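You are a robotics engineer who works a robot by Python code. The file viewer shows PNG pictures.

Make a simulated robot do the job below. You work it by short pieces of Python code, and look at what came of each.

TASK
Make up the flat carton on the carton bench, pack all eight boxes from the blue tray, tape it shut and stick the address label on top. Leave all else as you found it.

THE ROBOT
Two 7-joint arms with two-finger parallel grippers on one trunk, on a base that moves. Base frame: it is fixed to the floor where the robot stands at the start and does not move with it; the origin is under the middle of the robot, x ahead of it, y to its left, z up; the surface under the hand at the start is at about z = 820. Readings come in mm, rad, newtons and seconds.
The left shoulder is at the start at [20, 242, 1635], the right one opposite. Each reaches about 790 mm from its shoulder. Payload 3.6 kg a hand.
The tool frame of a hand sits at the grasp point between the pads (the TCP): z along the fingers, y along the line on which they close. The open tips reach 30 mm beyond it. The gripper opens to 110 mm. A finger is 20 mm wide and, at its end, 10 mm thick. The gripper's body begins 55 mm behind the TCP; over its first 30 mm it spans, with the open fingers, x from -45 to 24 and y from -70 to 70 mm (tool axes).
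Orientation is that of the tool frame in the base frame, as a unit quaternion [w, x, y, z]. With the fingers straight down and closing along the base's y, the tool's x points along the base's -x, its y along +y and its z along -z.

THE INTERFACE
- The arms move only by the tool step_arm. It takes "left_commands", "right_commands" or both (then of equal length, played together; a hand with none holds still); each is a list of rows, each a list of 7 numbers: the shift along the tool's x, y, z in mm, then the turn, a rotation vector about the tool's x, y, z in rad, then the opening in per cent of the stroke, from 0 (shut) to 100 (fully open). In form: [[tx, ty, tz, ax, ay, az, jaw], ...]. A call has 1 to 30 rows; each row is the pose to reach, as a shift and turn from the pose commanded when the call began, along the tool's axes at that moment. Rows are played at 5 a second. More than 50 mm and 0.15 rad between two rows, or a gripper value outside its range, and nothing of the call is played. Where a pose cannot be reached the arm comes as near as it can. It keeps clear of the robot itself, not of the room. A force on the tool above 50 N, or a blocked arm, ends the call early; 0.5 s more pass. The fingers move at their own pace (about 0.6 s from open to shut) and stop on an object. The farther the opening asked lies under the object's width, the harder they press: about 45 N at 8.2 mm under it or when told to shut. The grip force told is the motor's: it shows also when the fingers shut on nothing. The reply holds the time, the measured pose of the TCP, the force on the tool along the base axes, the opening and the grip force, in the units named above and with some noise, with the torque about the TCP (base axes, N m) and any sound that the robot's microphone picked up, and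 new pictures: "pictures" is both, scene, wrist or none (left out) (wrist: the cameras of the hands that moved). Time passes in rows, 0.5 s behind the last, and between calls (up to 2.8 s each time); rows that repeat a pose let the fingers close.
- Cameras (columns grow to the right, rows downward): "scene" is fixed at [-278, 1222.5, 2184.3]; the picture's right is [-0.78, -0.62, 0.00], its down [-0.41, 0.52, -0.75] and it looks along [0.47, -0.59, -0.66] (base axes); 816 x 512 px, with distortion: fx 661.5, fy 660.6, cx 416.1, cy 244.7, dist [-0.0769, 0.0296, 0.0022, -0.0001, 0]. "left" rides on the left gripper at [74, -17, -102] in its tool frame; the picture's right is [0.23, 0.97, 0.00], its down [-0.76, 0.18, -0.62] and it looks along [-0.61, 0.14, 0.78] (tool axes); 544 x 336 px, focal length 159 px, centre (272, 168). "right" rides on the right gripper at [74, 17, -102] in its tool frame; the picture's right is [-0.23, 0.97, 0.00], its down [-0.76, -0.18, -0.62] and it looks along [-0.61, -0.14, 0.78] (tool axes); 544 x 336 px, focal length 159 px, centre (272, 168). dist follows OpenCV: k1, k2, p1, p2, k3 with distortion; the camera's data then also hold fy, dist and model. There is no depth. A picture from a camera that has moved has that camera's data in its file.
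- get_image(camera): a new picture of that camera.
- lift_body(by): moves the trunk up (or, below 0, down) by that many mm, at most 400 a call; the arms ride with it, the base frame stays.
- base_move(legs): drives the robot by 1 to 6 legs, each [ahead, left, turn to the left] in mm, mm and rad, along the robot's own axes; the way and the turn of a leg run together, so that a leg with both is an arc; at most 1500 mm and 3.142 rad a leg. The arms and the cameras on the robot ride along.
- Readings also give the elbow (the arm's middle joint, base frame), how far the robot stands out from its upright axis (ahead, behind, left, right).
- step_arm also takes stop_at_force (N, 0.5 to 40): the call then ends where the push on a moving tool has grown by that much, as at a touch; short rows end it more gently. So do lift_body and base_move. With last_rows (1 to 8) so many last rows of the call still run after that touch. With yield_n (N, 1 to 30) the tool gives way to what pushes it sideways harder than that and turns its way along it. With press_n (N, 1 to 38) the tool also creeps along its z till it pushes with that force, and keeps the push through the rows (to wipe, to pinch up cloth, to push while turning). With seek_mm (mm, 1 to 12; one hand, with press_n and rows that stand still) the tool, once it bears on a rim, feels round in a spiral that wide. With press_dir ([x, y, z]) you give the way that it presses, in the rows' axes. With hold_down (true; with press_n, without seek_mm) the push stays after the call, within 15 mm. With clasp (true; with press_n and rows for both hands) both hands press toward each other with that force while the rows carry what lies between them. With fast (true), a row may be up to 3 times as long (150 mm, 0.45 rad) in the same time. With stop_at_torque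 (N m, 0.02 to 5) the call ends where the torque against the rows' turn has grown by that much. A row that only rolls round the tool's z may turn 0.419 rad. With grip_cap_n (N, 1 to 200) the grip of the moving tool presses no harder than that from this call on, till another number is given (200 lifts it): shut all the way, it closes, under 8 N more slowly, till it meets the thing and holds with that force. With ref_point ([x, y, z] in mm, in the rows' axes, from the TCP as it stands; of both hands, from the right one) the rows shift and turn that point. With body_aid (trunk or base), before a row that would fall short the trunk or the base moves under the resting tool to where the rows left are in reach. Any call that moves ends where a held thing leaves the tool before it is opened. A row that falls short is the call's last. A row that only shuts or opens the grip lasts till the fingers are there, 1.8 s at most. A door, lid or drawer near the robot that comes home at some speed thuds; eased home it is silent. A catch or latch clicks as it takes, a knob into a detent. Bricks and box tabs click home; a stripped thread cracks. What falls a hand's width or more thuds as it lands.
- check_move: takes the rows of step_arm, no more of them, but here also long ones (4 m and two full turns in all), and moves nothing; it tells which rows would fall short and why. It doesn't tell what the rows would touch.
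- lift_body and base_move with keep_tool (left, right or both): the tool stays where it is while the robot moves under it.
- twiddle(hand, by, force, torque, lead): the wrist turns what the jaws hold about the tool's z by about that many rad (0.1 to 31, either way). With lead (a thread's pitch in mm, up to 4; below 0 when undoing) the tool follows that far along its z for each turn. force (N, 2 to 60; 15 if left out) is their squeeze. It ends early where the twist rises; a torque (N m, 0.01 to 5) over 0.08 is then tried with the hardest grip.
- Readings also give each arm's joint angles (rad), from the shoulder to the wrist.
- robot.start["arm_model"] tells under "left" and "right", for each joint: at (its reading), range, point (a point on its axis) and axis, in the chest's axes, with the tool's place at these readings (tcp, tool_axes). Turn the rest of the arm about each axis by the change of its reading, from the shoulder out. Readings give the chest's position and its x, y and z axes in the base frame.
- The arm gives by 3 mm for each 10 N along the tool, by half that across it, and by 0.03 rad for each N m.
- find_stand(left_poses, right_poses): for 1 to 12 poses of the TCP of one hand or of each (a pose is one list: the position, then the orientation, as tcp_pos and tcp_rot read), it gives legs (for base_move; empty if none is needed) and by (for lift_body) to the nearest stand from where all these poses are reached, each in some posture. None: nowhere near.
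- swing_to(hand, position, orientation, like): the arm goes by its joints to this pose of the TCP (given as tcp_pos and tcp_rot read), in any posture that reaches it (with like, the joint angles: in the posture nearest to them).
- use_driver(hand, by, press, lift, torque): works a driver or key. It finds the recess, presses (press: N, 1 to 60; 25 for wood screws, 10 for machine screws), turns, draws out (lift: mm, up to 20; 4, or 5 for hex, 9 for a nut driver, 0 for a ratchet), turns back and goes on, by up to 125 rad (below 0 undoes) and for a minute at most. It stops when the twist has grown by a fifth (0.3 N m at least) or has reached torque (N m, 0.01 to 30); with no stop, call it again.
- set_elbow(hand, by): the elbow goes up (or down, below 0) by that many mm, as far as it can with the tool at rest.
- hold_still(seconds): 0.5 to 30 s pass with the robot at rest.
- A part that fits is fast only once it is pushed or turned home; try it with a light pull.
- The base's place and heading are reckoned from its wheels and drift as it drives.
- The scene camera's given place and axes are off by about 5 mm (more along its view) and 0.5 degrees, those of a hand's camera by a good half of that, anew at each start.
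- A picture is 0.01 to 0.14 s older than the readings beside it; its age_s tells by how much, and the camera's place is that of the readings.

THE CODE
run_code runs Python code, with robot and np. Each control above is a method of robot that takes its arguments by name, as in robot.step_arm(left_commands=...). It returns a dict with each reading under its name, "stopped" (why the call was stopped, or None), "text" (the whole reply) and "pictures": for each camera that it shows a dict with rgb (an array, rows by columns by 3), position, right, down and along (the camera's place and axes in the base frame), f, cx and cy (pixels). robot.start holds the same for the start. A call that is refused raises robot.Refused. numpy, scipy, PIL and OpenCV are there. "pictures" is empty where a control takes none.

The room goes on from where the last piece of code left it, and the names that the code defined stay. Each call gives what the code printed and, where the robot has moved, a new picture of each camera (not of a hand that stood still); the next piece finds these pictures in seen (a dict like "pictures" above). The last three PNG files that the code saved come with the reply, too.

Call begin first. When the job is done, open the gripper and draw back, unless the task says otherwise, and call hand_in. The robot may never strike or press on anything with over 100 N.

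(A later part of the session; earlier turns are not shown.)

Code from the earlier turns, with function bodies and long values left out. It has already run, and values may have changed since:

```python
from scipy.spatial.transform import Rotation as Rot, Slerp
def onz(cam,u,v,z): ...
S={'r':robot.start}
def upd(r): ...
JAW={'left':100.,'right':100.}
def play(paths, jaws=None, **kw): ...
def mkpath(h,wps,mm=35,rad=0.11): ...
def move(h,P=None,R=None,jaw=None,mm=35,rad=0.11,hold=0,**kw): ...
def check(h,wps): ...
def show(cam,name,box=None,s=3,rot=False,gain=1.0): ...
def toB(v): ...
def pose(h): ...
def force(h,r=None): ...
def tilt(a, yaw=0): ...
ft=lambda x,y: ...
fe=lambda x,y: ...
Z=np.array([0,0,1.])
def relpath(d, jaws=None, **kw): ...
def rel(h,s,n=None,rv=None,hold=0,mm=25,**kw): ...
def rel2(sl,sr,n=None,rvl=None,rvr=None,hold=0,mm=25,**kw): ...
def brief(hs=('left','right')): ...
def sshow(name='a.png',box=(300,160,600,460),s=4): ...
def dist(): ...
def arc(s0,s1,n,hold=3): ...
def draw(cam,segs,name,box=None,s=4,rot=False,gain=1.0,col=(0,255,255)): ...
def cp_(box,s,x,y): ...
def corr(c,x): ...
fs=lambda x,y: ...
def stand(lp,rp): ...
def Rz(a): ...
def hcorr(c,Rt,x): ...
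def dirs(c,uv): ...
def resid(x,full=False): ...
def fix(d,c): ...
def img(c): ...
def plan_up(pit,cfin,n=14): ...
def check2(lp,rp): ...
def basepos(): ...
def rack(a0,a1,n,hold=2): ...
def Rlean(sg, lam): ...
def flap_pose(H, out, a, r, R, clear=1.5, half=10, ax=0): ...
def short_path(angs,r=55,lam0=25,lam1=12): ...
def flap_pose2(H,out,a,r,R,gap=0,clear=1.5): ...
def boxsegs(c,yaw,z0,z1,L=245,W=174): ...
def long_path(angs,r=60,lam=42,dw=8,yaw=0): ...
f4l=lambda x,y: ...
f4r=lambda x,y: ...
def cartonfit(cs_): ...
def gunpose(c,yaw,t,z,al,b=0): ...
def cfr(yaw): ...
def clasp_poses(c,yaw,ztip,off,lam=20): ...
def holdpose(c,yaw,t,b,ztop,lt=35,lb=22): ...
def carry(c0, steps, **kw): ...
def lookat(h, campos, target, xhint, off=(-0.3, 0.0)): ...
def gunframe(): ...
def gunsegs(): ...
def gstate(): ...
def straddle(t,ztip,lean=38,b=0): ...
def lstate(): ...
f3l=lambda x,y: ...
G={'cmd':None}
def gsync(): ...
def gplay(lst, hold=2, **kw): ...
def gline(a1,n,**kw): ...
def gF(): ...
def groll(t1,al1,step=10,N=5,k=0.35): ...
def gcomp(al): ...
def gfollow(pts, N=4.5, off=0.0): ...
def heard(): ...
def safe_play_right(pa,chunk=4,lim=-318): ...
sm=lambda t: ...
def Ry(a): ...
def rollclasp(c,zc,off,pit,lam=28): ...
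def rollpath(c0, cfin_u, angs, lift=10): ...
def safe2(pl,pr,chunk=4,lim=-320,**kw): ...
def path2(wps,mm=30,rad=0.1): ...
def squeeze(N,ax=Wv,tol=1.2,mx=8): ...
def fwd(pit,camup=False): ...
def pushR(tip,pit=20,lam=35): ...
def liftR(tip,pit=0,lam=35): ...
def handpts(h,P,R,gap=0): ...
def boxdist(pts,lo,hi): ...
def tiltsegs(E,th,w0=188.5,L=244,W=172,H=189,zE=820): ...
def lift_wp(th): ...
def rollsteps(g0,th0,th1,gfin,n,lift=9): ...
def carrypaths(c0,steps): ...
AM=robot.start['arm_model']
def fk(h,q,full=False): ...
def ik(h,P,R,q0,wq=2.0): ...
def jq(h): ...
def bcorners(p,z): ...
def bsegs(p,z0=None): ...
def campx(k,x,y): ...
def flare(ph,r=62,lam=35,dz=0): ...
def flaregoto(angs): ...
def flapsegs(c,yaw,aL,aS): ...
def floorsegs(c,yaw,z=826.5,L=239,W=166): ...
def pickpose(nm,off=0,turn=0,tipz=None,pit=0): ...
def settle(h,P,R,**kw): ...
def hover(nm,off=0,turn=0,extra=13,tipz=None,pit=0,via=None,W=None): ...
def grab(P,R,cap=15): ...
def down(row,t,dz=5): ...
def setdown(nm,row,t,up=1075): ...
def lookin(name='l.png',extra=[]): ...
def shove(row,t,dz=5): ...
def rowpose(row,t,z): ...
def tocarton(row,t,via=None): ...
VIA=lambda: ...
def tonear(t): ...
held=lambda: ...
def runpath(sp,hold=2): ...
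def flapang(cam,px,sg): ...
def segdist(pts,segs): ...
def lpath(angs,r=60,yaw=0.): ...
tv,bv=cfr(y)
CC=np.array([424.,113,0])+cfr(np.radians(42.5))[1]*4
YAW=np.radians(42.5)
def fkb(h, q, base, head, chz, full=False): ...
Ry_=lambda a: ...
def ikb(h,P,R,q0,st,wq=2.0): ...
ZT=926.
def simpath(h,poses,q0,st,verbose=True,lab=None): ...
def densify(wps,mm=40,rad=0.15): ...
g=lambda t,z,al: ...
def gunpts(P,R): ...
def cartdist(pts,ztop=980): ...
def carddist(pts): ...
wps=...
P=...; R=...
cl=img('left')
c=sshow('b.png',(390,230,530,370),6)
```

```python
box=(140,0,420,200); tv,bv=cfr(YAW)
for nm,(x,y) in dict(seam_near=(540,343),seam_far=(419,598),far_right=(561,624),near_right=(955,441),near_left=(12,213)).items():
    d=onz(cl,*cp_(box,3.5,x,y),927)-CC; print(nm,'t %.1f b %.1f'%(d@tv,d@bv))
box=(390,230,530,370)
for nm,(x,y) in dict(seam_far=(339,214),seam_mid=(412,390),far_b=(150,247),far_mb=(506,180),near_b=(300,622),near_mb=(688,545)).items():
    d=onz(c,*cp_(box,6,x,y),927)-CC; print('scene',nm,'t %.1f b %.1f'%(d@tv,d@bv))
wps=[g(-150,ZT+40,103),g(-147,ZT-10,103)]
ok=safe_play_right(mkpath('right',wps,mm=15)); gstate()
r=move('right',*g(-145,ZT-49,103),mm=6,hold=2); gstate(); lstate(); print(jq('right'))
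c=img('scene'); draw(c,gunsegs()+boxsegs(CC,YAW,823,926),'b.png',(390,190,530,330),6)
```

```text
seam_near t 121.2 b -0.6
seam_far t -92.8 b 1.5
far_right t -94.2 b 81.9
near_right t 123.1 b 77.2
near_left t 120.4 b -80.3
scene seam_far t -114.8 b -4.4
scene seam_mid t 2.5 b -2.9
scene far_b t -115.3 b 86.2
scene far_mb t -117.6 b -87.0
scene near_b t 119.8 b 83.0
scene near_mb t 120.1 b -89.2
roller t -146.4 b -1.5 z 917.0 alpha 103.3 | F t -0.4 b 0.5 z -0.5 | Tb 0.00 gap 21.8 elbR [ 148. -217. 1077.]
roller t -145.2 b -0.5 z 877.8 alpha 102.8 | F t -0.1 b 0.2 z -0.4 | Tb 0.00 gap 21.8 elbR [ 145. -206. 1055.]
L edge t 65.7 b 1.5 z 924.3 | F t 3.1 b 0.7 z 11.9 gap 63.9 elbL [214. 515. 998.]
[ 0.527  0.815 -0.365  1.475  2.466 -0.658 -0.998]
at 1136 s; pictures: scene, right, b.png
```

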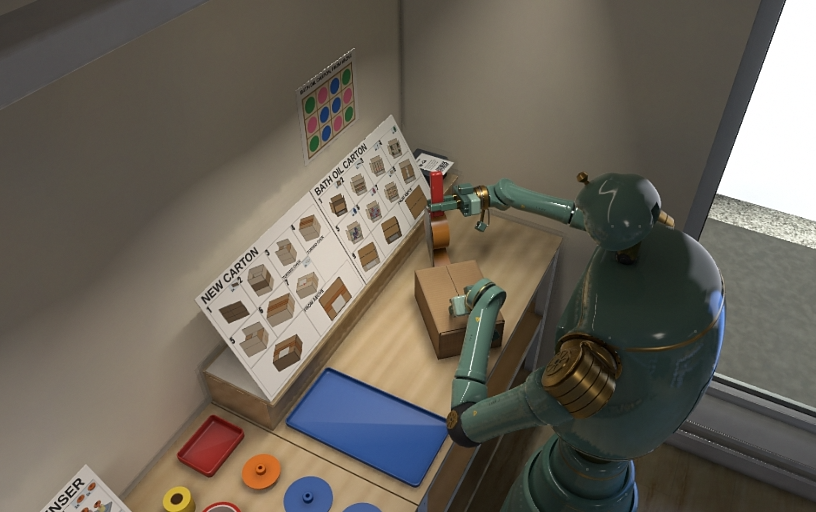

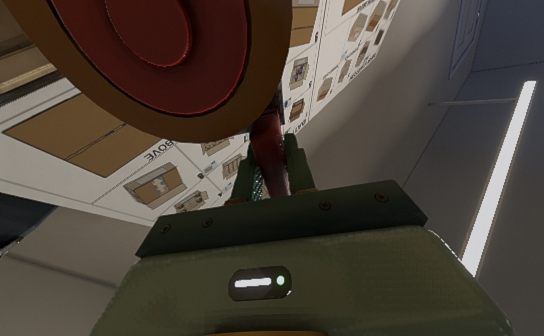

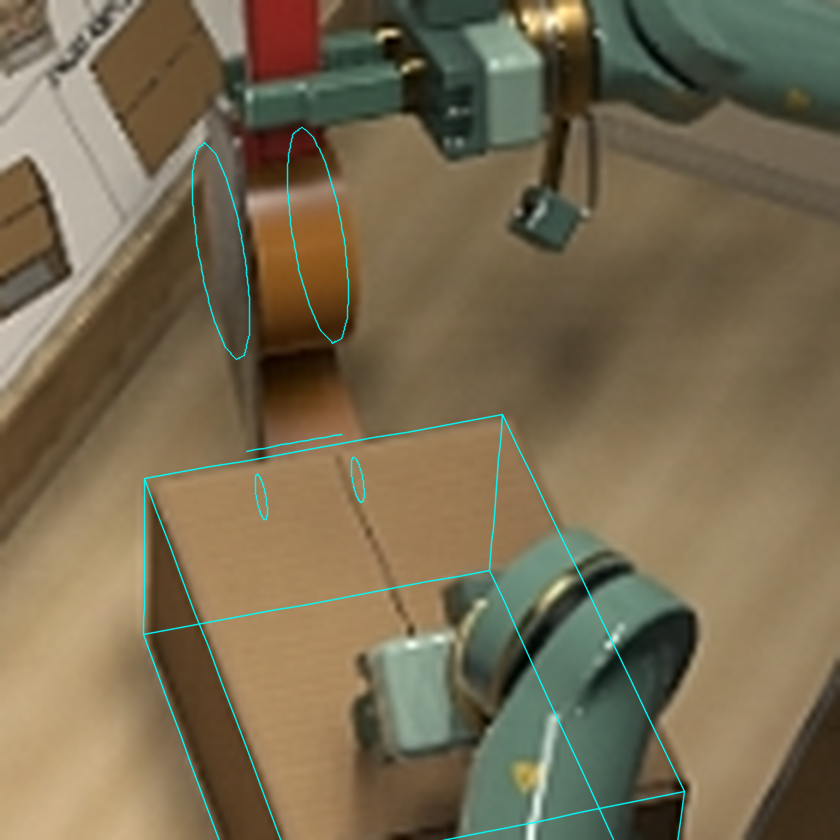

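```python
gsync(); G['last']=[-145.2,877.8,102.8,-0.5]
gline((-141,876.5,103,1.5),2,hold=3); gstate()
for t in np.arange(-139,-125,1.5):
    gline((t,876.5,103,1.5),1,hold=4); print('cmd',t,end=' '); gstate()
    if gF()[0]<-4.2: break
lstate(); print(heard())
```

```text
roller t -142.6 b 3.8 z 875.3 alpha 102.8 | F t -0.4 b 0.0 z -0.8 | Tb 0.02 gap 21.8 elbR [ 144. -203. 1056.]
cmd -139.0 roller t -139.8 b 3.2 z 875.5 alpha 102.8 | F t -0.2 b -0.1 z -0.2 | Tb 0.02 gap 21.8 elbR [ 144. -206. 1055.]
cmd -137.5 roller t -138.9 b 1.2 z 874.8 alpha 102.8 | F t -0.8 b -0.0 z -1.2 | Tb -0.07 gap 21.8 elbR [ 142. -206. 1055.]
cmd -136.0 roller t -137.7 b 2.4 z 876.9 alpha 102.6 | F t -2.3 b 0.5 z -0.5 | Tb -0.30 gap 21.8 elbR [ 145. -203. 1054.]
cmd -134.5 roller t -138.5 b 3.7 z 875.5 alpha 102.2 | F t -4.2 b -0.2 z 0.7 | Tb -0.46 gap 21.8 elbR [ 145. -203. 1054.]
cmd -133.0 roller t -137.5 b 3.1 z 875.0 alpha 102.1 | F t -3.0 b -0.7 z 0.5 | Tb -0.59 gap 21.8 elbR [ 139. -205. 1056.]
  !! ['heard: rip']
cmd -131.5 roller t -136.9 b 2.6 z 874.5 alpha 101.7 | F t -4.9 b 0.7 z -0.5 | Tb -0.72 gap 21.8 elbR [ 142. -204. 1054.]
L edge t 65.6 b 1.6 z 924.3 | F t 4.2 b 1.0 z 12.3 gap 63.9 elbL [214. 515. 998.]
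['heard: rip']
at 1144 s; pictures: scene, right
```

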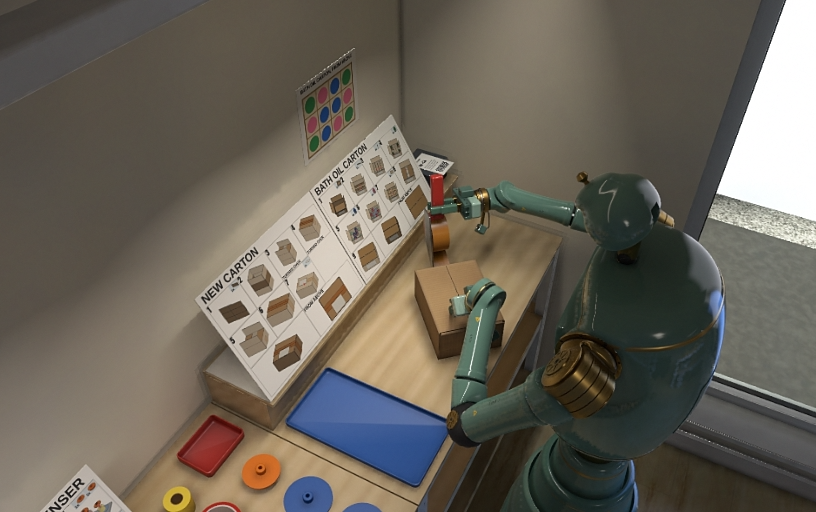

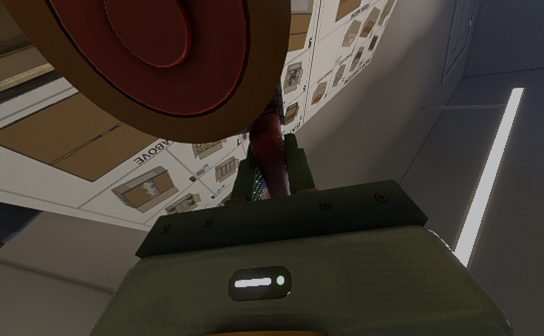

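```python
print(gcomp(103))
for i,z in enumerate((885,895,905,915)):
    gline((-131.0,z,103,1.5*(3-i)/4),2,hold=3); gstate()
G['last']=G['last'][:3]
pts=[(-137.5,921,103,-90),(-137.2,926,103,-80),(-135.8,930.5,103,-60),(-133.7,933.3,103,-45),(-131,935.5,102,-30),(-127.5,937,101,-14),(-123,937.7,100,0)]
off=gfollow(pts[:4],N=4.3); lstate()
```

```text
[[1.225 0.416]
 [0.416 0.369]]
roller t -136.2 b 3.4 z 882.6 alpha 101.5 | F t -4.8 b 0.6 z -0.7 | Tb -0.87 gap 21.8 elbR [ 139. -208. 1054.]
  !! ['heard: rip']
roller t -136.6 b 1.9 z 891.3 alpha 101.4 | F t -4.0 b -0.1 z -0.2 | Tb -0.83 gap 21.8 elbR [ 141. -214. 1062.]
roller t -136.5 b 0.8 z 904.1 alpha 101.8 | F t -3.0 b -0.5 z -0.2 | Tb -0.69 gap 21.8 elbR [ 140. -215. 1068.]
  !! ['heard: rip']
roller t -137.3 b 1.1 z 914.2 alpha 101.7 | F t -3.0 b -0.5 z -0.6 | Tb -0.76 gap 21.8 elbR [ 144. -223. 1072.]
fn 3.8 off -0.4 roller t -135.4 b 1.5 z 922.4 alpha 102.0 | F t -3.8 b 0.6 z -0.4 | Tb -0.66 gap 21.8 elbR [ 142. -221. 1076.]
fn 3.2 off -1.1 roller t -134.7 b 1.1 z 927.6 alpha 102.3 | F t -3.0 b 0.5 z 1.3 | Tb -0.42 gap 21.8 elbR [ 145. -227. 1079.]
fn 1.8 off -2.0 roller t -130.8 b 1.3 z 931.7 alpha 103.0 | F t -1.2 b -0.1 z 1.6 | Tb -0.07 gap 21.8 elbR [ 143. -227. 1085.]
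fn -0.3 off -3.1 roller t -129.8 b 1.4 z 932.3 alpha 103.2 | F t 0.1 b -0.1 z -0.3 | Tb -0.05 gap 21.8 elbR [ 143. -227. 1085.]
L edge t 65.6 b 1.6 z 924.3 | F t 3.0 b 1.3 z 10.7 gap 63.9 elbL [214. 515. 998.]
at 1153 s; pictures: scene, right
```

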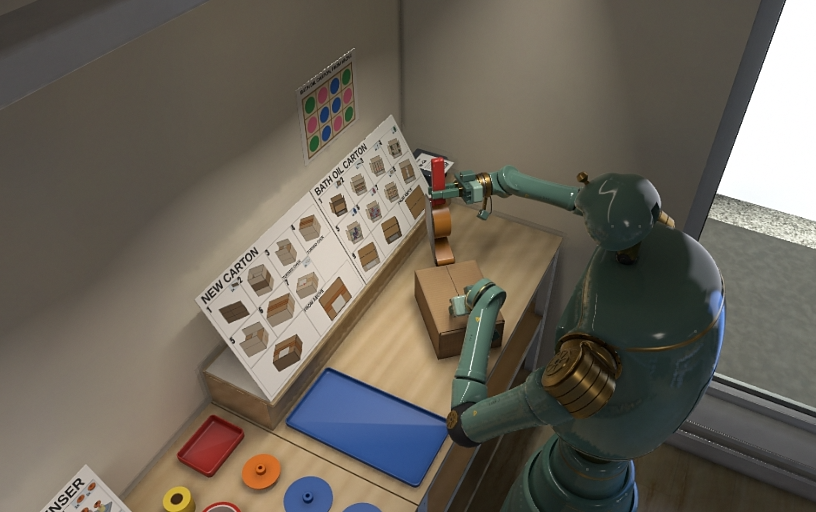

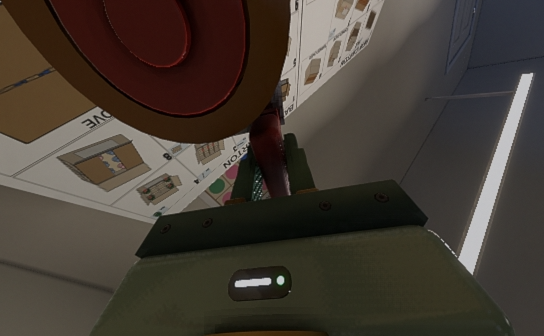

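```python
def gpress(th,N=4.0,mx=8,st=1.2):
    n=np.array([np.sin(np.radians(th)),np.cos(np.radians(th))])
    for k in range(mx):
        fn=gF()[[0,2]]@n
        if fn>N-0.6: break
        t,z,al=G['last']; gline((t-n[0]*st,z-n[1]*st,al),1,hold=4); print(np.round(G['last'],1),end=' '); gstate()
print(G['last'])
gpress(-45)
```

```text
[np.float64(-129.80145275860113), np.float64(932.0034935578755), np.float64(103.0)]
[-129.   931.2  103. ] roller t -129.2 b 2.2 z 931.5 alpha 103.0 | F t -2.0 b -0.3 z 2.2 | Tb -0.03 gap 21.8 elbR [ 144. -227. 1085.]
  !! ['heard: rip']
[-128.1  930.3  103. ] roller t -129.3 b 1.9 z 931.4 alpha 102.8 | F t -4.0 b 0.5 z 4.0 | Tb -0.13 gap 21.8 elbR [ 144. -227. 1085.]
at 1155 s; pictures: scene
```

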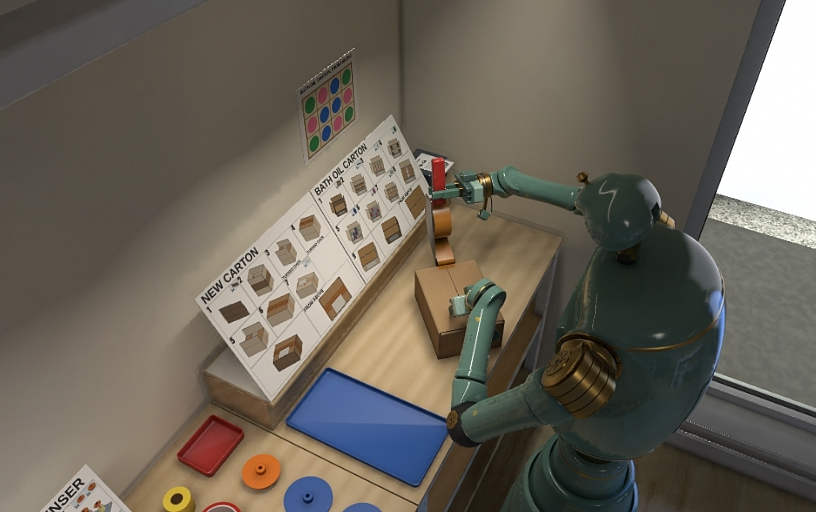

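```python
pts=[(-127,933.4,102.5,-30),(-124.2,934.6,102,-15),(-121,935.2,101,0),(-117,935.6,100,0),(-112,936,99,0)]
off=gfollow(pts,N=5.0); lstate()
c=sshow('b.png',(400,200,510,310),8)
```

```text
fn 2.5 off -0.3 roller t -129.4 b 1.8 z 932.3 alpha 101.8 | F t -3.1 b -0.0 z 1.1 | Tb -0.41 gap 21.8 elbR [ 141. -230. 1089.]
fn 3.3 off -0.6 roller t -129.0 b 0.7 z 932.8 alpha 101.2 | F t -3.4 b -0.2 z 2.5 | Tb -0.49 gap 21.8 elbR [ 139. -231. 1088.]
fn 4.3 off -0.7 roller t -128.3 b 2.5 z 933.5 alpha 100.0 | F t -5.1 b -0.6 z 4.3 | Tb -0.62 gap 21.8 elbR [ 140. -234. 1089.]
fn 6.0 off -0.5 roller t -127.6 b 1.2 z 933.0 alpha 98.4 | F t -7.0 b -0.2 z 6.0 | Tb -0.89 gap 21.8 elbR [ 136. -235. 1093.]
fn 8.8 off 0.2 roller t -125.9 b 1.8 z 934.7 alpha 96.5 | F t -10.4 b 0.1 z 8.8 | Tb -1.37 gap 21.8 elbR [ 132. -240. 1096.]
L edge t 65.6 b 1.5 z 924.2 | F t 4.2 b 2.2 z 11.9 gap 63.9 elbL [215. 513. 998.]
at 1160 s; pictures: scene, right, b.png
```

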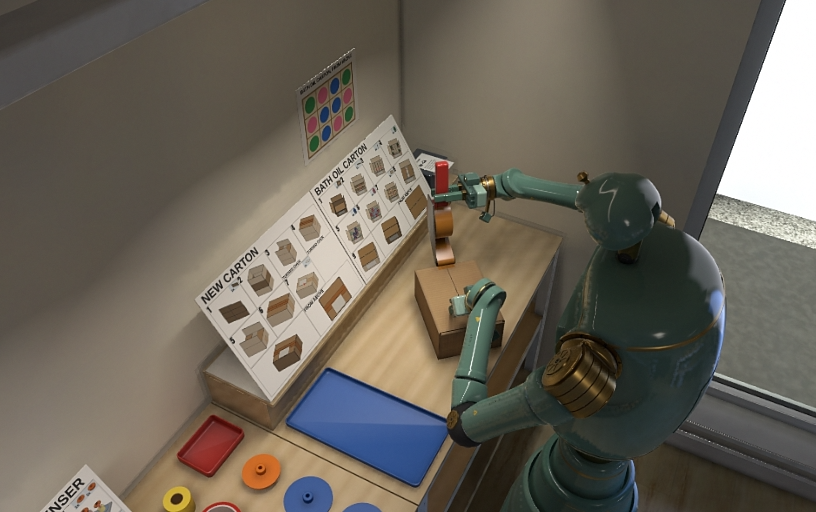

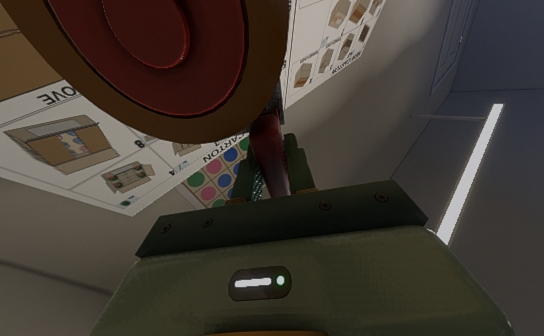

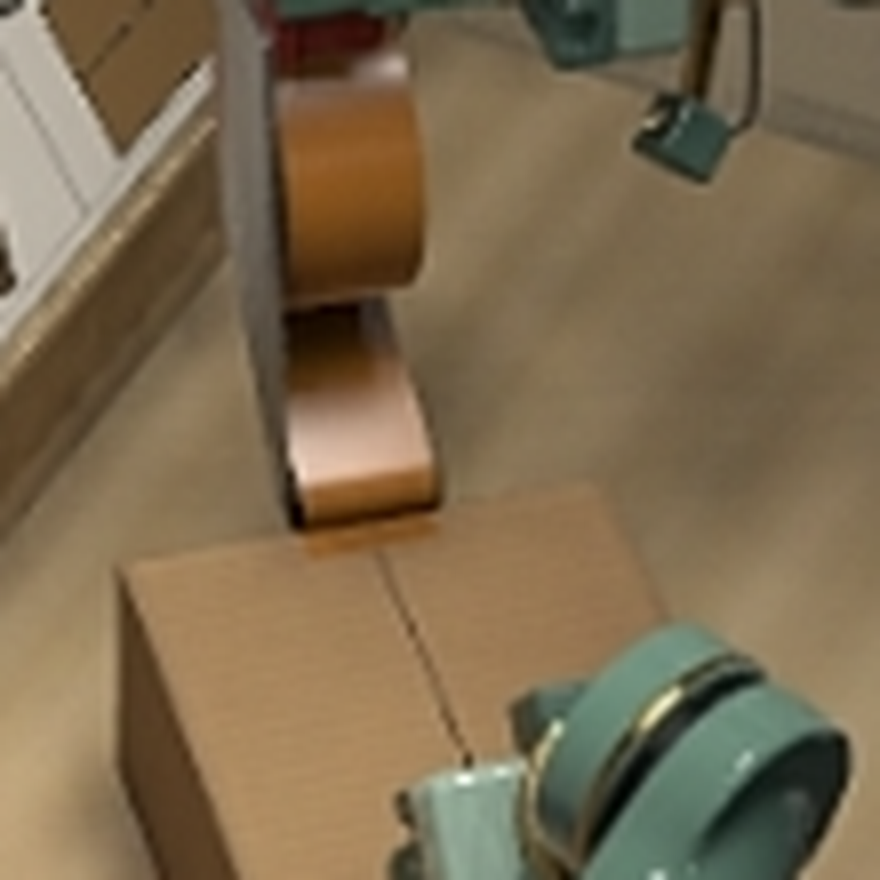

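```python
print(G['last'])
for p in [(-121.5,934.3,99),(-121,936,99),(-119.5,937.5,99),(-117,938.3,99),(-114,938.3,99),(-110,938.2,98)]:
    gline(p,2,hold=3); print(p,end=' '); gstate()
    if gF()[0]<-7: break
lstate()
```

```text
[np.float64(-113.76438269314566), np.float64(933.9228376159741), np.float64(99.0)]
(-121.5, 934.3, 99) roller t -125.8 b 1.0 z 934.5 alpha 98.4 | F t -3.5 b -0.3 z 2.4 | Tb -0.42 gap 21.8 elbR [ 136. -234. 1092.]
(-121, 936, 99) roller t -123.0 b 2.8 z 936.5 alpha 98.8 | F t -2.1 b 0.6 z 4.6 | Tb -0.20 gap 21.8 elbR [ 133. -233. 1092.]
(-119.5, 937.5, 99) roller t -119.5 b 2.9 z 938.0 alpha 99.2 | F t -1.0 b 0.7 z 0.0 | Tb 0.03 gap 21.8 elbR [ 136. -237. 1096.]
(-117, 938.3, 99) roller t -117.4 b 1.5 z 938.0 alpha 99.2 | F t 0.1 b -0.7 z -0.8 | Tb 0.03 gap 21.8 elbR [ 133. -239. 1096.]
(-114, 938.3, 99) roller t -113.8 b 0.5 z 938.6 alpha 99.1 | F t -0.4 b -0.9 z -0.1 | Tb 0.03 gap 21.8 elbR [ 129. -239. 1098.]
(-110, 938.2, 98) roller t -108.7 b 0.5 z 938.4 alpha 98.1 | F t -0.3 b -0.3 z 0.1 | Tb 0.06 gap 21.8 elbR [ 129. -241. 1099.]
L edge t 65.5 b 1.5 z 924.3 | F t 3.6 b 0.6 z 12.6 gap 63.9 elbL [215. 513. 998.]
at 1167 s; pictures: scene, right
```

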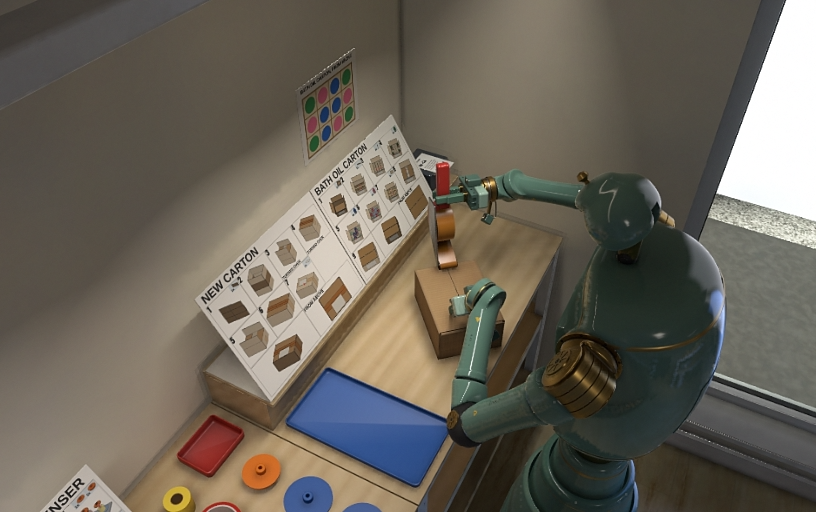

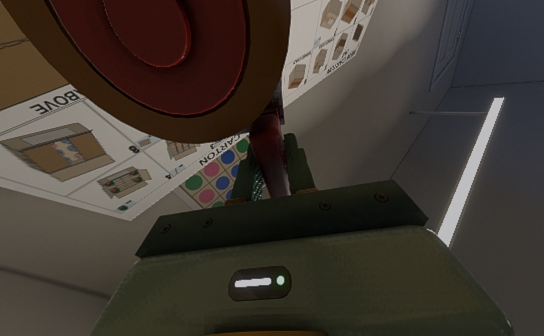

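```python
gline((-113.5,938,98),2,hold=2)
gpress(0,N=6,st=0.9)
groll(-70,92,step=9,N=6); lstate()
c=sshow('b.png',(400,200,510,310),8)
```

```text
[-113.5  937.1   98. ] roller t -111.7 b 0.3 z 937.8 alpha 98.4 | F t -0.7 b 0.3 z 2.6 | Tb 0.23 gap 21.8 elbR [ 130. -241. 1092.]
[-113.5  936.2   98. ] roller t -111.4 b 0.9 z 937.7 alpha 98.5 | F t -1.3 b -0.5 z 5.6 | Tb 0.33 gap 21.8 elbR [ 132. -241. 1097.]
936.1 roller t -103.8 b 0.2 z 937.1 alpha 97.2 | F t -0.7 b 0.0 z 3.8 | Tb 0.21 gap 21.8 elbR [ 128. -243. 1096.]
  !! ['heard: rip']
935.3 roller t -95.0 b 3.6 z 937.7 alpha 96.2 | F t -0.5 b 0.1 z 8.0 | Tb 0.27 gap 21.8 elbR [ 123. -243. 1101.]
936.0 roller t -84.8 b -0.0 z 938.8 alpha 95.1 | F t 0.1 b -0.9 z 5.7 | Tb 0.30 gap 21.8 elbR [ 120. -253. 1109.]
  !! ['heard: rip']
935.9 roller t -77.8 b 1.4 z 937.5 alpha 93.7 | F t 0.4 b 0.5 z 2.5 | Tb 0.15 gap 21.8 elbR [ 118. -254. 1117.]
934.7 roller t -70.8 b 2.8 z 937.7 alpha 92.3 | F t -1.4 b 0.7 z 7.6 | Tb 0.26 gap 21.8 elbR [ 122. -261. 1132.]
L edge t 65.5 b 1.5 z 924.2 | F t 3.0 b 1.6 z 12.1 gap 64.0 elbL [215. 513. 998.]
at 1175 s; pictures: scene, right, b.png
```

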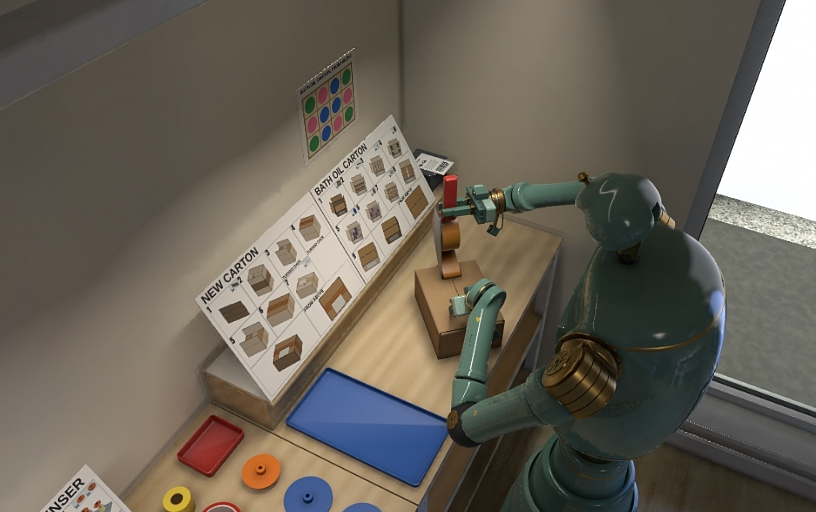

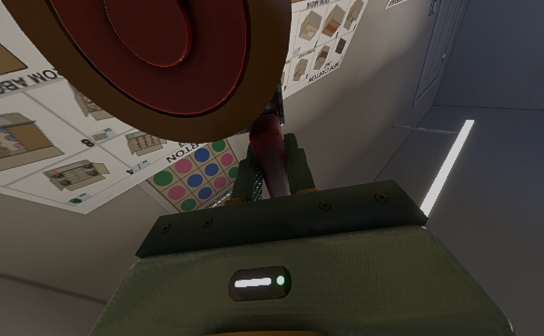

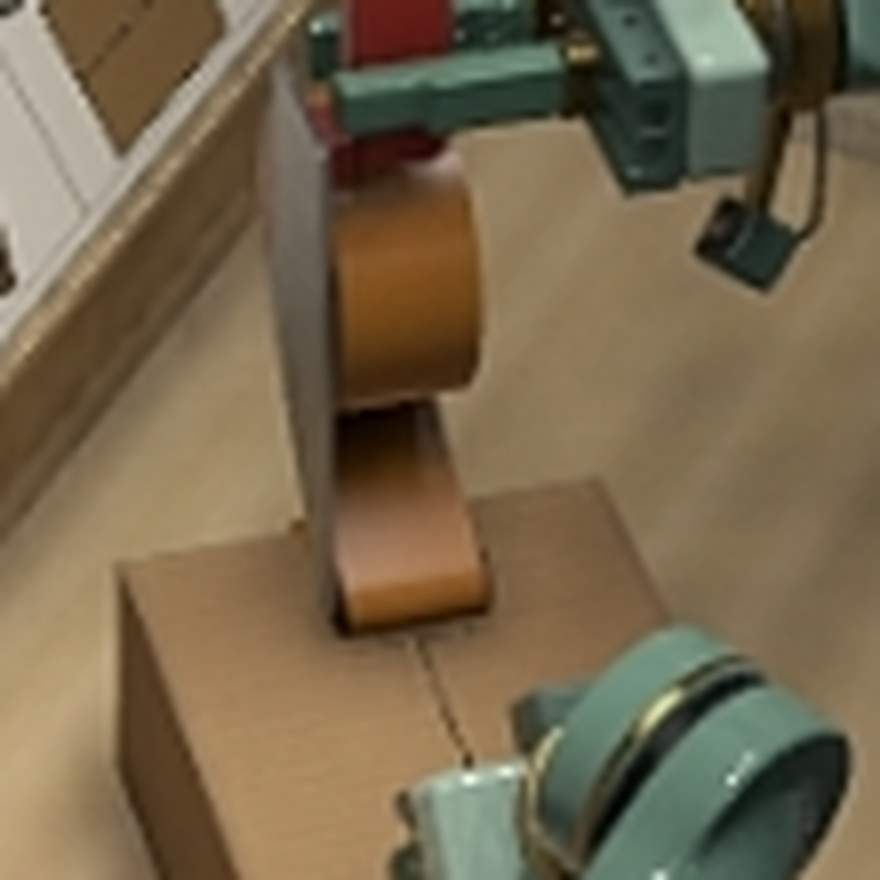

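```python
groll(-30,86,step=10,N=7.5,k=0.25); print(jq('right'))
if toB(S['r']['right_elbow'])[1]>-300:
    groll(15,80,step=9,N=7.5,k=0.25); print(jq('right'))
lstate()
c=sshow('b.png',(400,200,530,330),7)
cl=img('left'); show(cl,'a.png',(140,0,420,200),3.5,gain=1.3)
```

```text
!! ['heard: rip']
934.7 roller t -60.1 b 3.1 z 937.2 alpha 90.8 | F t -0.8 b 0.1 z 9.1 | Tb 0.28 gap 21.8 elbR [ 128. -269. 1156.]
935.1 roller t -50.2 b 3.5 z 936.9 alpha 89.1 | F t -1.1 b 0.6 z 10.8 | Tb 0.12 gap 21.8 elbR [ 133. -269. 1172.]
  !! ['heard: rip']
935.9 roller t -40.8 b 2.4 z 936.6 alpha 87.5 | F t -1.1 b -0.0 z 9.6 | Tb 0.12 gap 21.8 elbR [ 136. -272. 1182.]
936.5 roller t -30.8 b 1.5 z 937.4 alpha 86.1 | F t -0.8 b -0.1 z 8.9 | Tb 0.04 gap 21.8 elbR [ 141. -270. 1185.]
[ 1.107  1.243 -1.347  2.224  2.22   0.323 -1.19 ]
936.8 roller t -20.3 b 2.9 z 937.4 alpha 84.8 | F t -1.3 b 0.1 z 10.7 | Tb 0.01 gap 21.8 elbR [ 143. -266. 1186.]
  !! ['heard: rip']
937.6 roller t -11.6 b 1.9 z 937.4 alpha 84.1 | F t 0.2 b -0.5 z 2.8 | Tb 0.10 gap 21.8 elbR [ 144. -271. 1188.]
936.4 roller t -3.2 b 1.5 z 936.8 alpha 82.4 | F t -0.6 b -0.2 z 6.6 | Tb -0.01 gap 21.8 elbR [ 150. -267. 1187.]
  !! ['heard: rip']
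936.2 roller t 7.5 b 2.8 z 937.2 alpha 81.2 | F t -0.8 b 0.4 z 7.0 | Tb -0.02 gap 21.8 elbR [ 152. -266. 1183.]
936.1 roller t 12.5 b 2.1 z 938.5 alpha 79.4 | F t -0.8 b 0.4 z 9.5 | Tb -0.14 gap 21.8 elbR [ 160. -262. 1183.]
[ 1.215  1.182 -1.536  2.41   2.358  0.609 -1.653]
L edge t 65.5 b 1.5 z 924.2 | F t 3.3 b 0.1 z 11.7 gap 64.0 elbL [215. 513. 998.]
at 1185 s; pictures: scene, right, b.png, a.png
```

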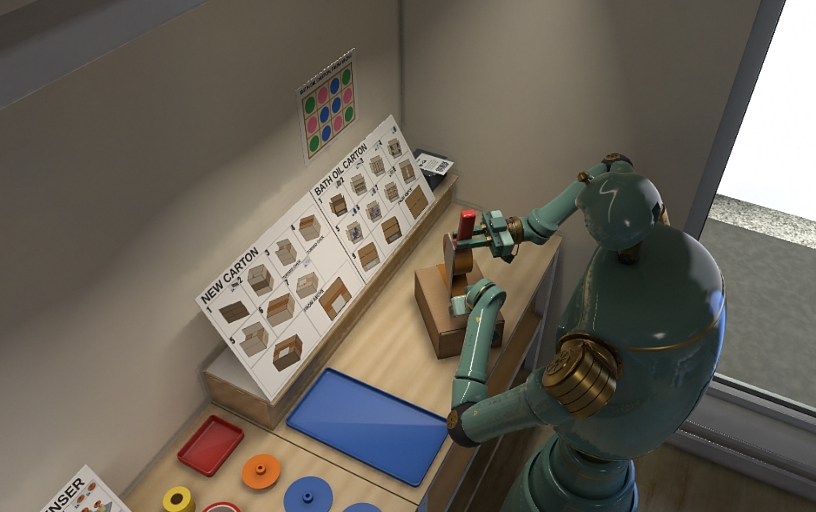

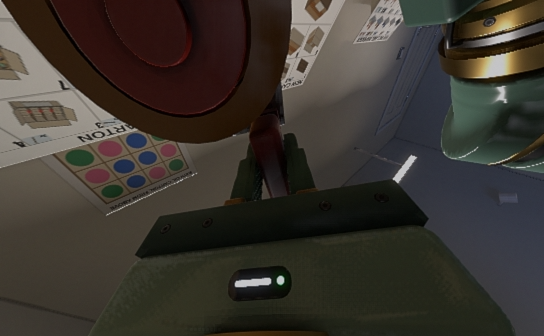

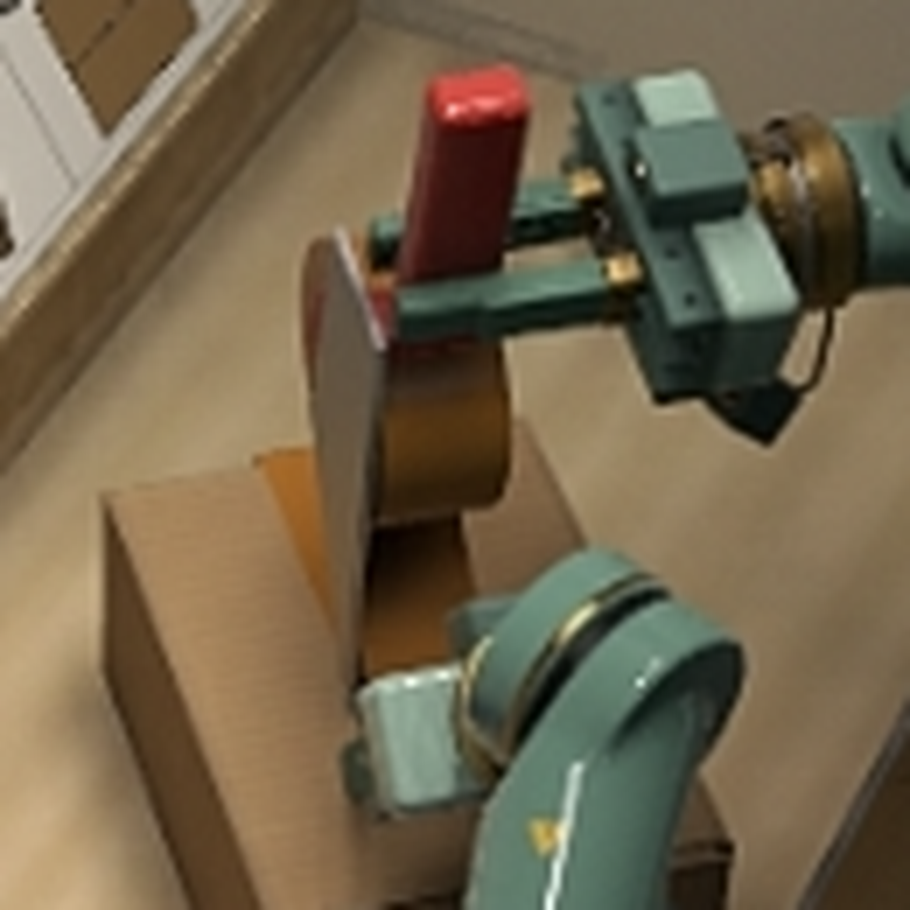

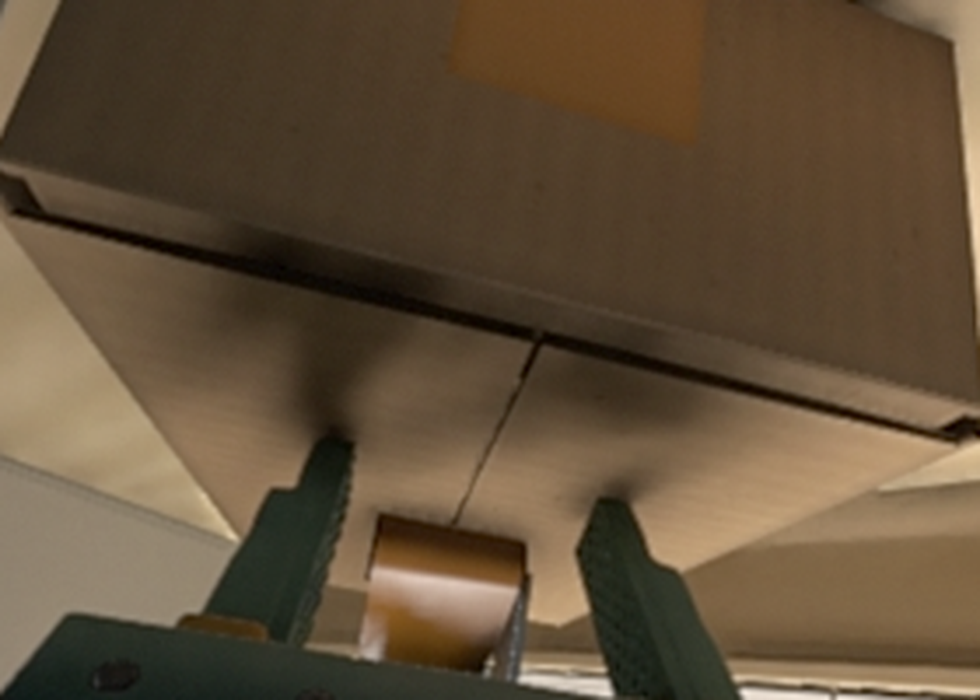

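```python
print(basepos(), S['r']['chest axes'], S['r']['stands out'])
def fkb(h,q,base,head,chz,full=False):
    C=Rz(head); c=np.array([base[0],base[1],chz])+C@np.array([CHX,0,0])
    m=AM[h]; Rr=np.eye(3); t=np.zeros(3); pts=[]
    for i in range(7):
        p=np.array(m['point'][i]); a=np.array(m['axis'][i]); a=a/np.linalg.norm(a)
        pts.append(Rr@p+t); Ri=Rot.from_rotvec(a*(q[i]-m['at'][i])).as_matrix()
        t=Rr@(p-Ri@p)+t; Rr=Rr@Ri
    C=C@Ry_(CHP)
    P=C@(Rr@np.array(m['tcp'])+t)+c; R=C@Rr@np.array(m['tool_axes']).T
    return (P,R,[C@p+c for p in pts]) if full else (P,R)
CHX=37.; CHP=np.arcsin(-S['r']['chest axes'][0][2]); print(CHP)
print(fkb('right',jq('right'),(-29.7,254.5),0.002,1250)[0],pose('right')[0])
wps=[g(15,937,80),g(60,937,60),g(114,937,36),g(134,920,30),g(134,866,30),g(134,866,50),g(160,866,50),g(160,1000,60)]
ps,idx=densify(wps)
for st in [((-130,254.5),-0.3,1250),((-130,280),-0.3,1250),((-150,270),-0.3,1250)]:
    print(st); o=simpath('right',ps,jq('right'),st,lab=idx)
    P,R=holdpose(CC,YAW,30,63,924.5); s,e=ikb('left',P,R,jq('left'),st); print('left',s.round(2),round(e,1),fkb('left',s,*st,True)[2][3].round(0))
```

```text
(array([-29.6, 254.4]), 0.002, array([   6.,  257., 1249.])) [[0.9778, 0.186, -0.097], [-0.1869, 0.9824, -0.0003], [0.0952, 0.0184, 0.9953]] [478.0, 326.0, 328.0, 579.0]
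0.09715275984751072
[ 413.38   125.582 1138.649] [ 412.998  126.932 1137.9  ]
((-130, 254.5), -0.3, 1250)
0 [ 412.  126. 1136.] [ 1.33  0.55 -1.48  1.73  2.5   0.16 -1.47] err 0.0 elb [  65. -204. 1157.] wr [ 271.   -2. 1137.]
3 [ 335.  209. 1123.] [ 1.45  0.45 -1.75  2.01  2.41  0.67 -1.96] err 0.0 elb [  91. -184. 1179.] wr [ 195.   81. 1123.]
7 [ 252.  301. 1078.] [ 1.37  0.18 -1.94  2.09  2.22  1.16 -2.59] err 0.0 elb [ 126. -108. 1148.] wr [ 111.  172. 1078.]
9 [ 229.  326. 1046.] [ 1.29  0.09 -2.    2.04  2.12  1.25 -2.72] err 0.0 elb [ 125.  -80. 1120.] wr [  88.  197. 1046.]
11 [229. 326. 992.] [ 1.18  0.09 -2.07  1.9   1.97  1.2  -2.61] err 0.0 elb [ 111.  -74. 1090.] wr [ 88. 197. 992.]
14 [ 264.  287. 1037.] [ 1.28  0.23 -1.95  1.99  2.11  1.04 -2.24] err 0.0 elb [ 110. -118. 1120.] wr [ 124.  159. 1037.]
15 [ 246.  306. 1037.] [ 1.25  0.17 -1.96  2.01  2.11  1.12 -2.32] err 0.0 elb [ 112. -102. 1111.] wr [ 106.  178. 1037.]
19 [ 268.  283. 1186.] [ 1.59  0.26 -1.73  2.23  2.6   1.11 -2.28] err 0.0 elb [ 131. -133. 1219.] wr [ 127.  155. 1186.]
left [ 0.81  0.44 -0.66  1.51  1.49 -1.48 -1.2 ] 0.1 [ 227.  520. 1044.]
((-130, 280), -0.3, 1250)
0 [ 412.  126. 1136.] [ 1.29  0.6  -1.42  1.73  2.51  0.07 -1.47] err 0.0 elb [  51. -190. 1151.] wr [ 271.   -2. 1137.]
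3 [ 335.  209. 1123.] [ 1.42  0.54 -1.71  2.03  2.41  0.59 -1.94] err 0.0 elb [  74. -177. 1174.] wr [ 195.   81. 1123.]
7 [ 252.  301. 1078.] [ 1.34  0.28 -1.91  2.14  2.22  1.09 -2.59] err 0.0 elb [ 110. -110. 1142.] wr [ 111.  172. 1078.]
9 [ 229.  326. 1046.] [ 1.25  0.2  -1.97  2.09  2.11  1.17 -2.73] err 0.0 elb [ 110.  -84. 1113.] wr [  88.  197. 1046.]
11 [229. 326. 992.] [ 1.15  0.19 -2.03  1.95  1.95  1.12 -2.61] err 0.0 elb [  95.  -77. 1083.] wr [ 88. 197. 992.]
14 [ 264.  287. 1037.] [ 1.25  0.32 -1.92  2.03  2.1   0.96 -2.23] err 0.0 elb [  92. -118. 1115.] wr [ 124.  159. 1037.]
15 [ 246.  306. 1037.] [ 1.22  0.27 -1.93  2.05  2.1   1.04 -2.32] err 0.0 elb [  96. -103. 1105.] wr [ 106.  178. 1037.]
19 [ 268.  283. 1186.] [ 1.58  0.35 -1.73  2.27  2.61  1.05 -2.26] err 0.0 elb [ 117. -133. 1217.] wr [ 127.  155. 1186.]
left [ 0.85  0.39 -0.7   1.46  1.45 -1.45 -1.18] 0.1 [ 234.  527. 1048.]
((-150, 270), -0.3, 1250)
0 [ 412.  126. 1136.] [ 1.29  0.53 -1.4   1.63  2.52  0.04 -1.47] err 0.0 elb [  46. -184. 1149.] wr [ 271.   -2. 1137.]
3 [ 335.  209. 1123.] [ 1.42  0.48 -1.7   1.94  2.42  0.55 -1.91] err 0.0 elb [  66. -173. 1174.] wr [ 195.   81. 1123.]
7 [ 252.  301. 1078.] [ 1.37  0.24 -1.91  2.06  2.24  1.05 -2.53] err 0.0 elb [  99. -108. 1149.] wr [ 111.  172. 1078.]
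9 [ 229.  326. 1046.] [ 1.29  0.15 -1.97  2.01  2.14  1.14 -2.67] err 0.0 elb [  99.  -82. 1121.] wr [  88.  197. 1046.]
11 [229. 326. 992.] [ 1.18  0.14 -2.02  1.88  1.98  1.09 -2.55] err 0.0 elb [  85.  -75. 1090.] wr [ 88. 197. 992.]
14 [ 264.  287. 1037.] [ 1.26  0.28 -1.91  1.95  2.12  0.93 -2.18] err 0.0 elb [  82. -116. 1119.] wr [ 124.  159. 1037.]
15 [ 246.  306. 1037.] [ 1.24  0.23 -1.91  1.98  2.13  1.01 -2.27] err 0.0 elb [  85. -101. 1111.] wr [ 106.  178. 1037.]
19 [ 268.  283. 1186.] [ 1.6   0.31 -1.73  2.18  2.62  1.   -2.22] err 0.0 elb [ 104. -132. 1222.] wr [ 127.  155. 1186.]
left [ 0.87  0.38 -0.66  1.38  1.48 -1.47 -1.26] 0.1 [ 217.  512. 1051.]
at 1185 s; pictures: none, as the robot has not moved
```

```python
P,R=pose('left')
rel('left',Z*12+tv*3,n=4,hold=1); lstate()
pa=mkpath('left',[straddle(110,975),straddle(130,1000,b=90)],mm=20); play({'left':pa}); lstate()
gline((14,942,80),3,hold=2); gstate()
c0=img('scene')
r=upd(robot.base_move(legs=[[-110,8,0],[0,0,-0.3]],keep_tool='both')); brief(); print(basepos()); gstate(); print(jq('right'))
c=img('scene'); show(c0,'a.png',(400,200,530,370),5); show(c,'b.png',(400,200,530,370),5)
```

```text
L edge t 66.2 b 0.2 z 930.9 | F t 0.2 b 0.8 z 0.0 gap 64.1 elbL [213. 514. 999.]
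L edge t 133.1 b 90.8 z 998.8 | F t 0.7 b 0.2 z 0.2 gap 64.1 elbL [ 226.  592. 1020.]
roller t 13.9 b 2.5 z 941.3 alpha 80.1 | F t 0.5 b 0.4 z -0.9 | Tb 0.16 gap 21.8 elbR [ 156. -263. 1187.]
left [ 397.2  286.7 1027.9] z [ 0.42 -0.45 -0.79] x [-0.54  0.58 -0.62] F [-0.5  0.4 -0.9] T [ 0.02 -0.    0.02] gap 64.1 gf 0.0 elb [ 192.  602. 1048.]
right [ 416.1  133.5 1140.2] z [ 0.73  0.68 -0.01] x [ 0.12 -0.13 -0.98] F [-0.3 -0.5 -4.1] T [ 0.1   0.14 -0.03] gap 21.8 gf 44.7 elb [  62. -190. 1162.]
    ['stops so far: 2']
(array([-141.5,  268.4]), -0.289, array([-105.,  254., 1247.]))
roller t 17.0 b 7.2 z 940.7 alpha 79.9 | F t -0.1 b -0.5 z -0.2 | Tb 0.17 gap 21.8 elbR [  62. -190. 1162.]
[ 1.358  0.543 -1.482  1.676  2.403  0.108 -1.332]
at 1196 s; pictures: scene, right, left, a.png, b.png
```

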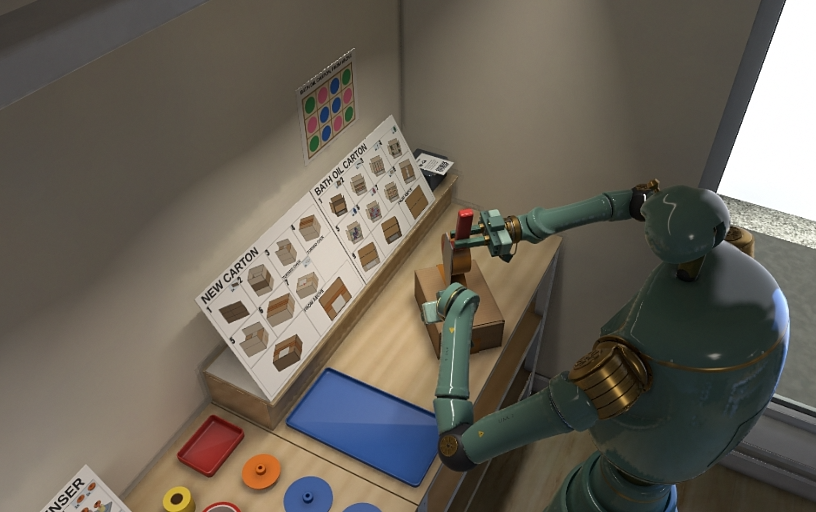

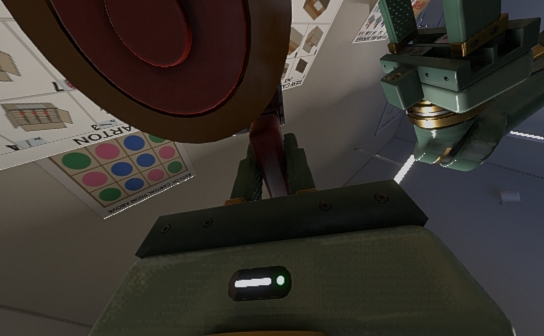

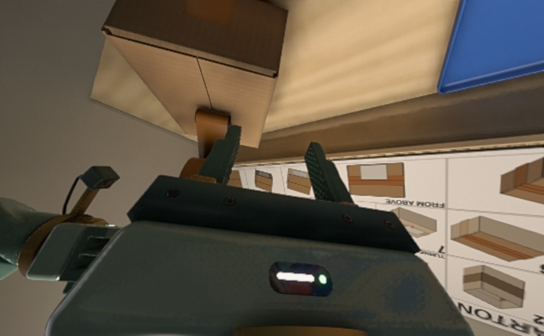

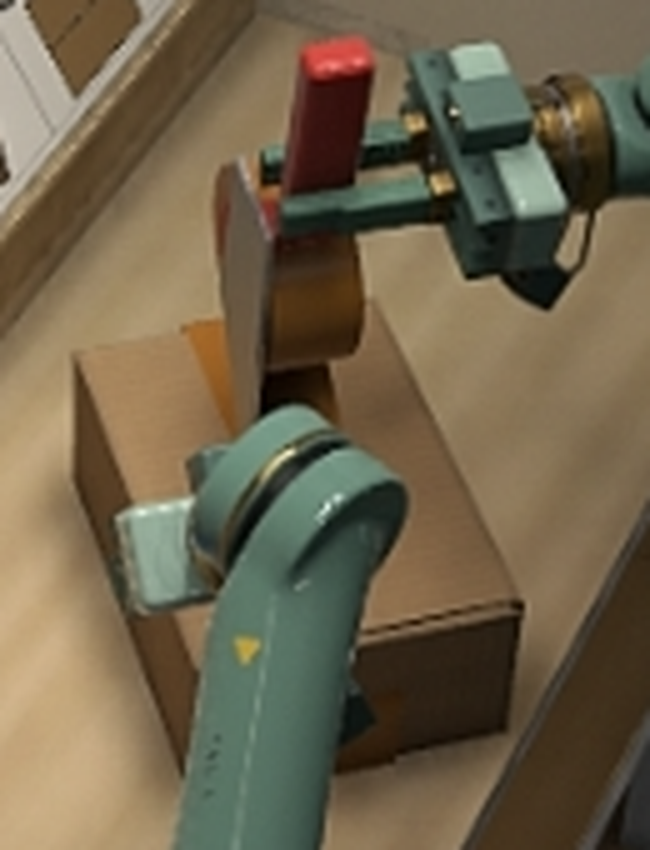

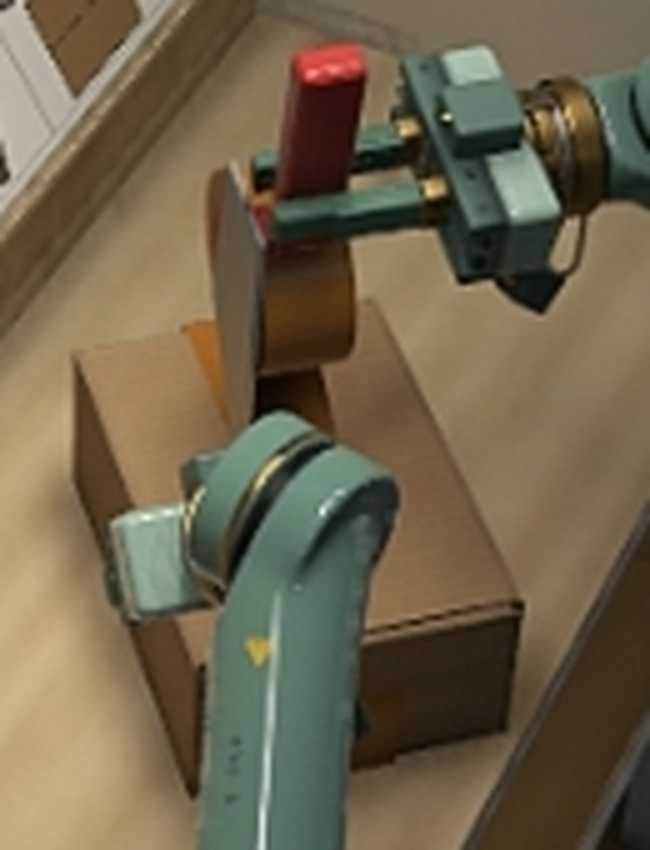

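```python
gsync(); G['last']=[17,940.7,79.9,7.2]
gline((13,941,80,0.5),3,hold=2); G['last']=G['last'][:3]; gstate()
cl=img('left'); draw(cl,gunsegs()+boxsegs(CC,YAW,823,926)+[(CC+Z*926.5-tv*122,CC+Z*926.5+tv*122)],'a.png',(90,0,310,190),4.5,gain=1.4)
JAW['left']=2
wps=[holdpose(CC,YAW,90,100,975),holdpose(CC,YAW,30,66,945),holdpose(CC,YAW,30,64,931)]
print(check('left',wps))
def hdist(P,R,gp):
    a=handpts('left',P,R,2); b=np.vstack([gunpts(*gp),handpts('right',*gp,22)]); return np.linalg.norm(a[:,None]-b[None],axis=2).min()
for gp in [g(13,937,80),g(40,937,68),g(70,937,55),g(114,937,36),g(134,920,30),g(134,866,30),g(134,866,50)]:
    a=handpts('left',*holdpose(CC,YAW,30,64,925),2); print(round(hdist(*holdpose(CC,YAW,30,64,925),gp)),((a-CC)@bv).min().round())
```

```text
roller t 12.2 b 0.5 z 941.4 alpha 80.1 | F t -0.1 b 1.4 z -0.9 | Tb 0.15 gap 21.8 elbR [  54. -196. 1158.]
every row is in reach
21 48.0
25 48.0
20 48.0
25 48.0
26 48.0
18 48.0
19 48.0
at 1197 s; pictures: scene, right, a.png
```

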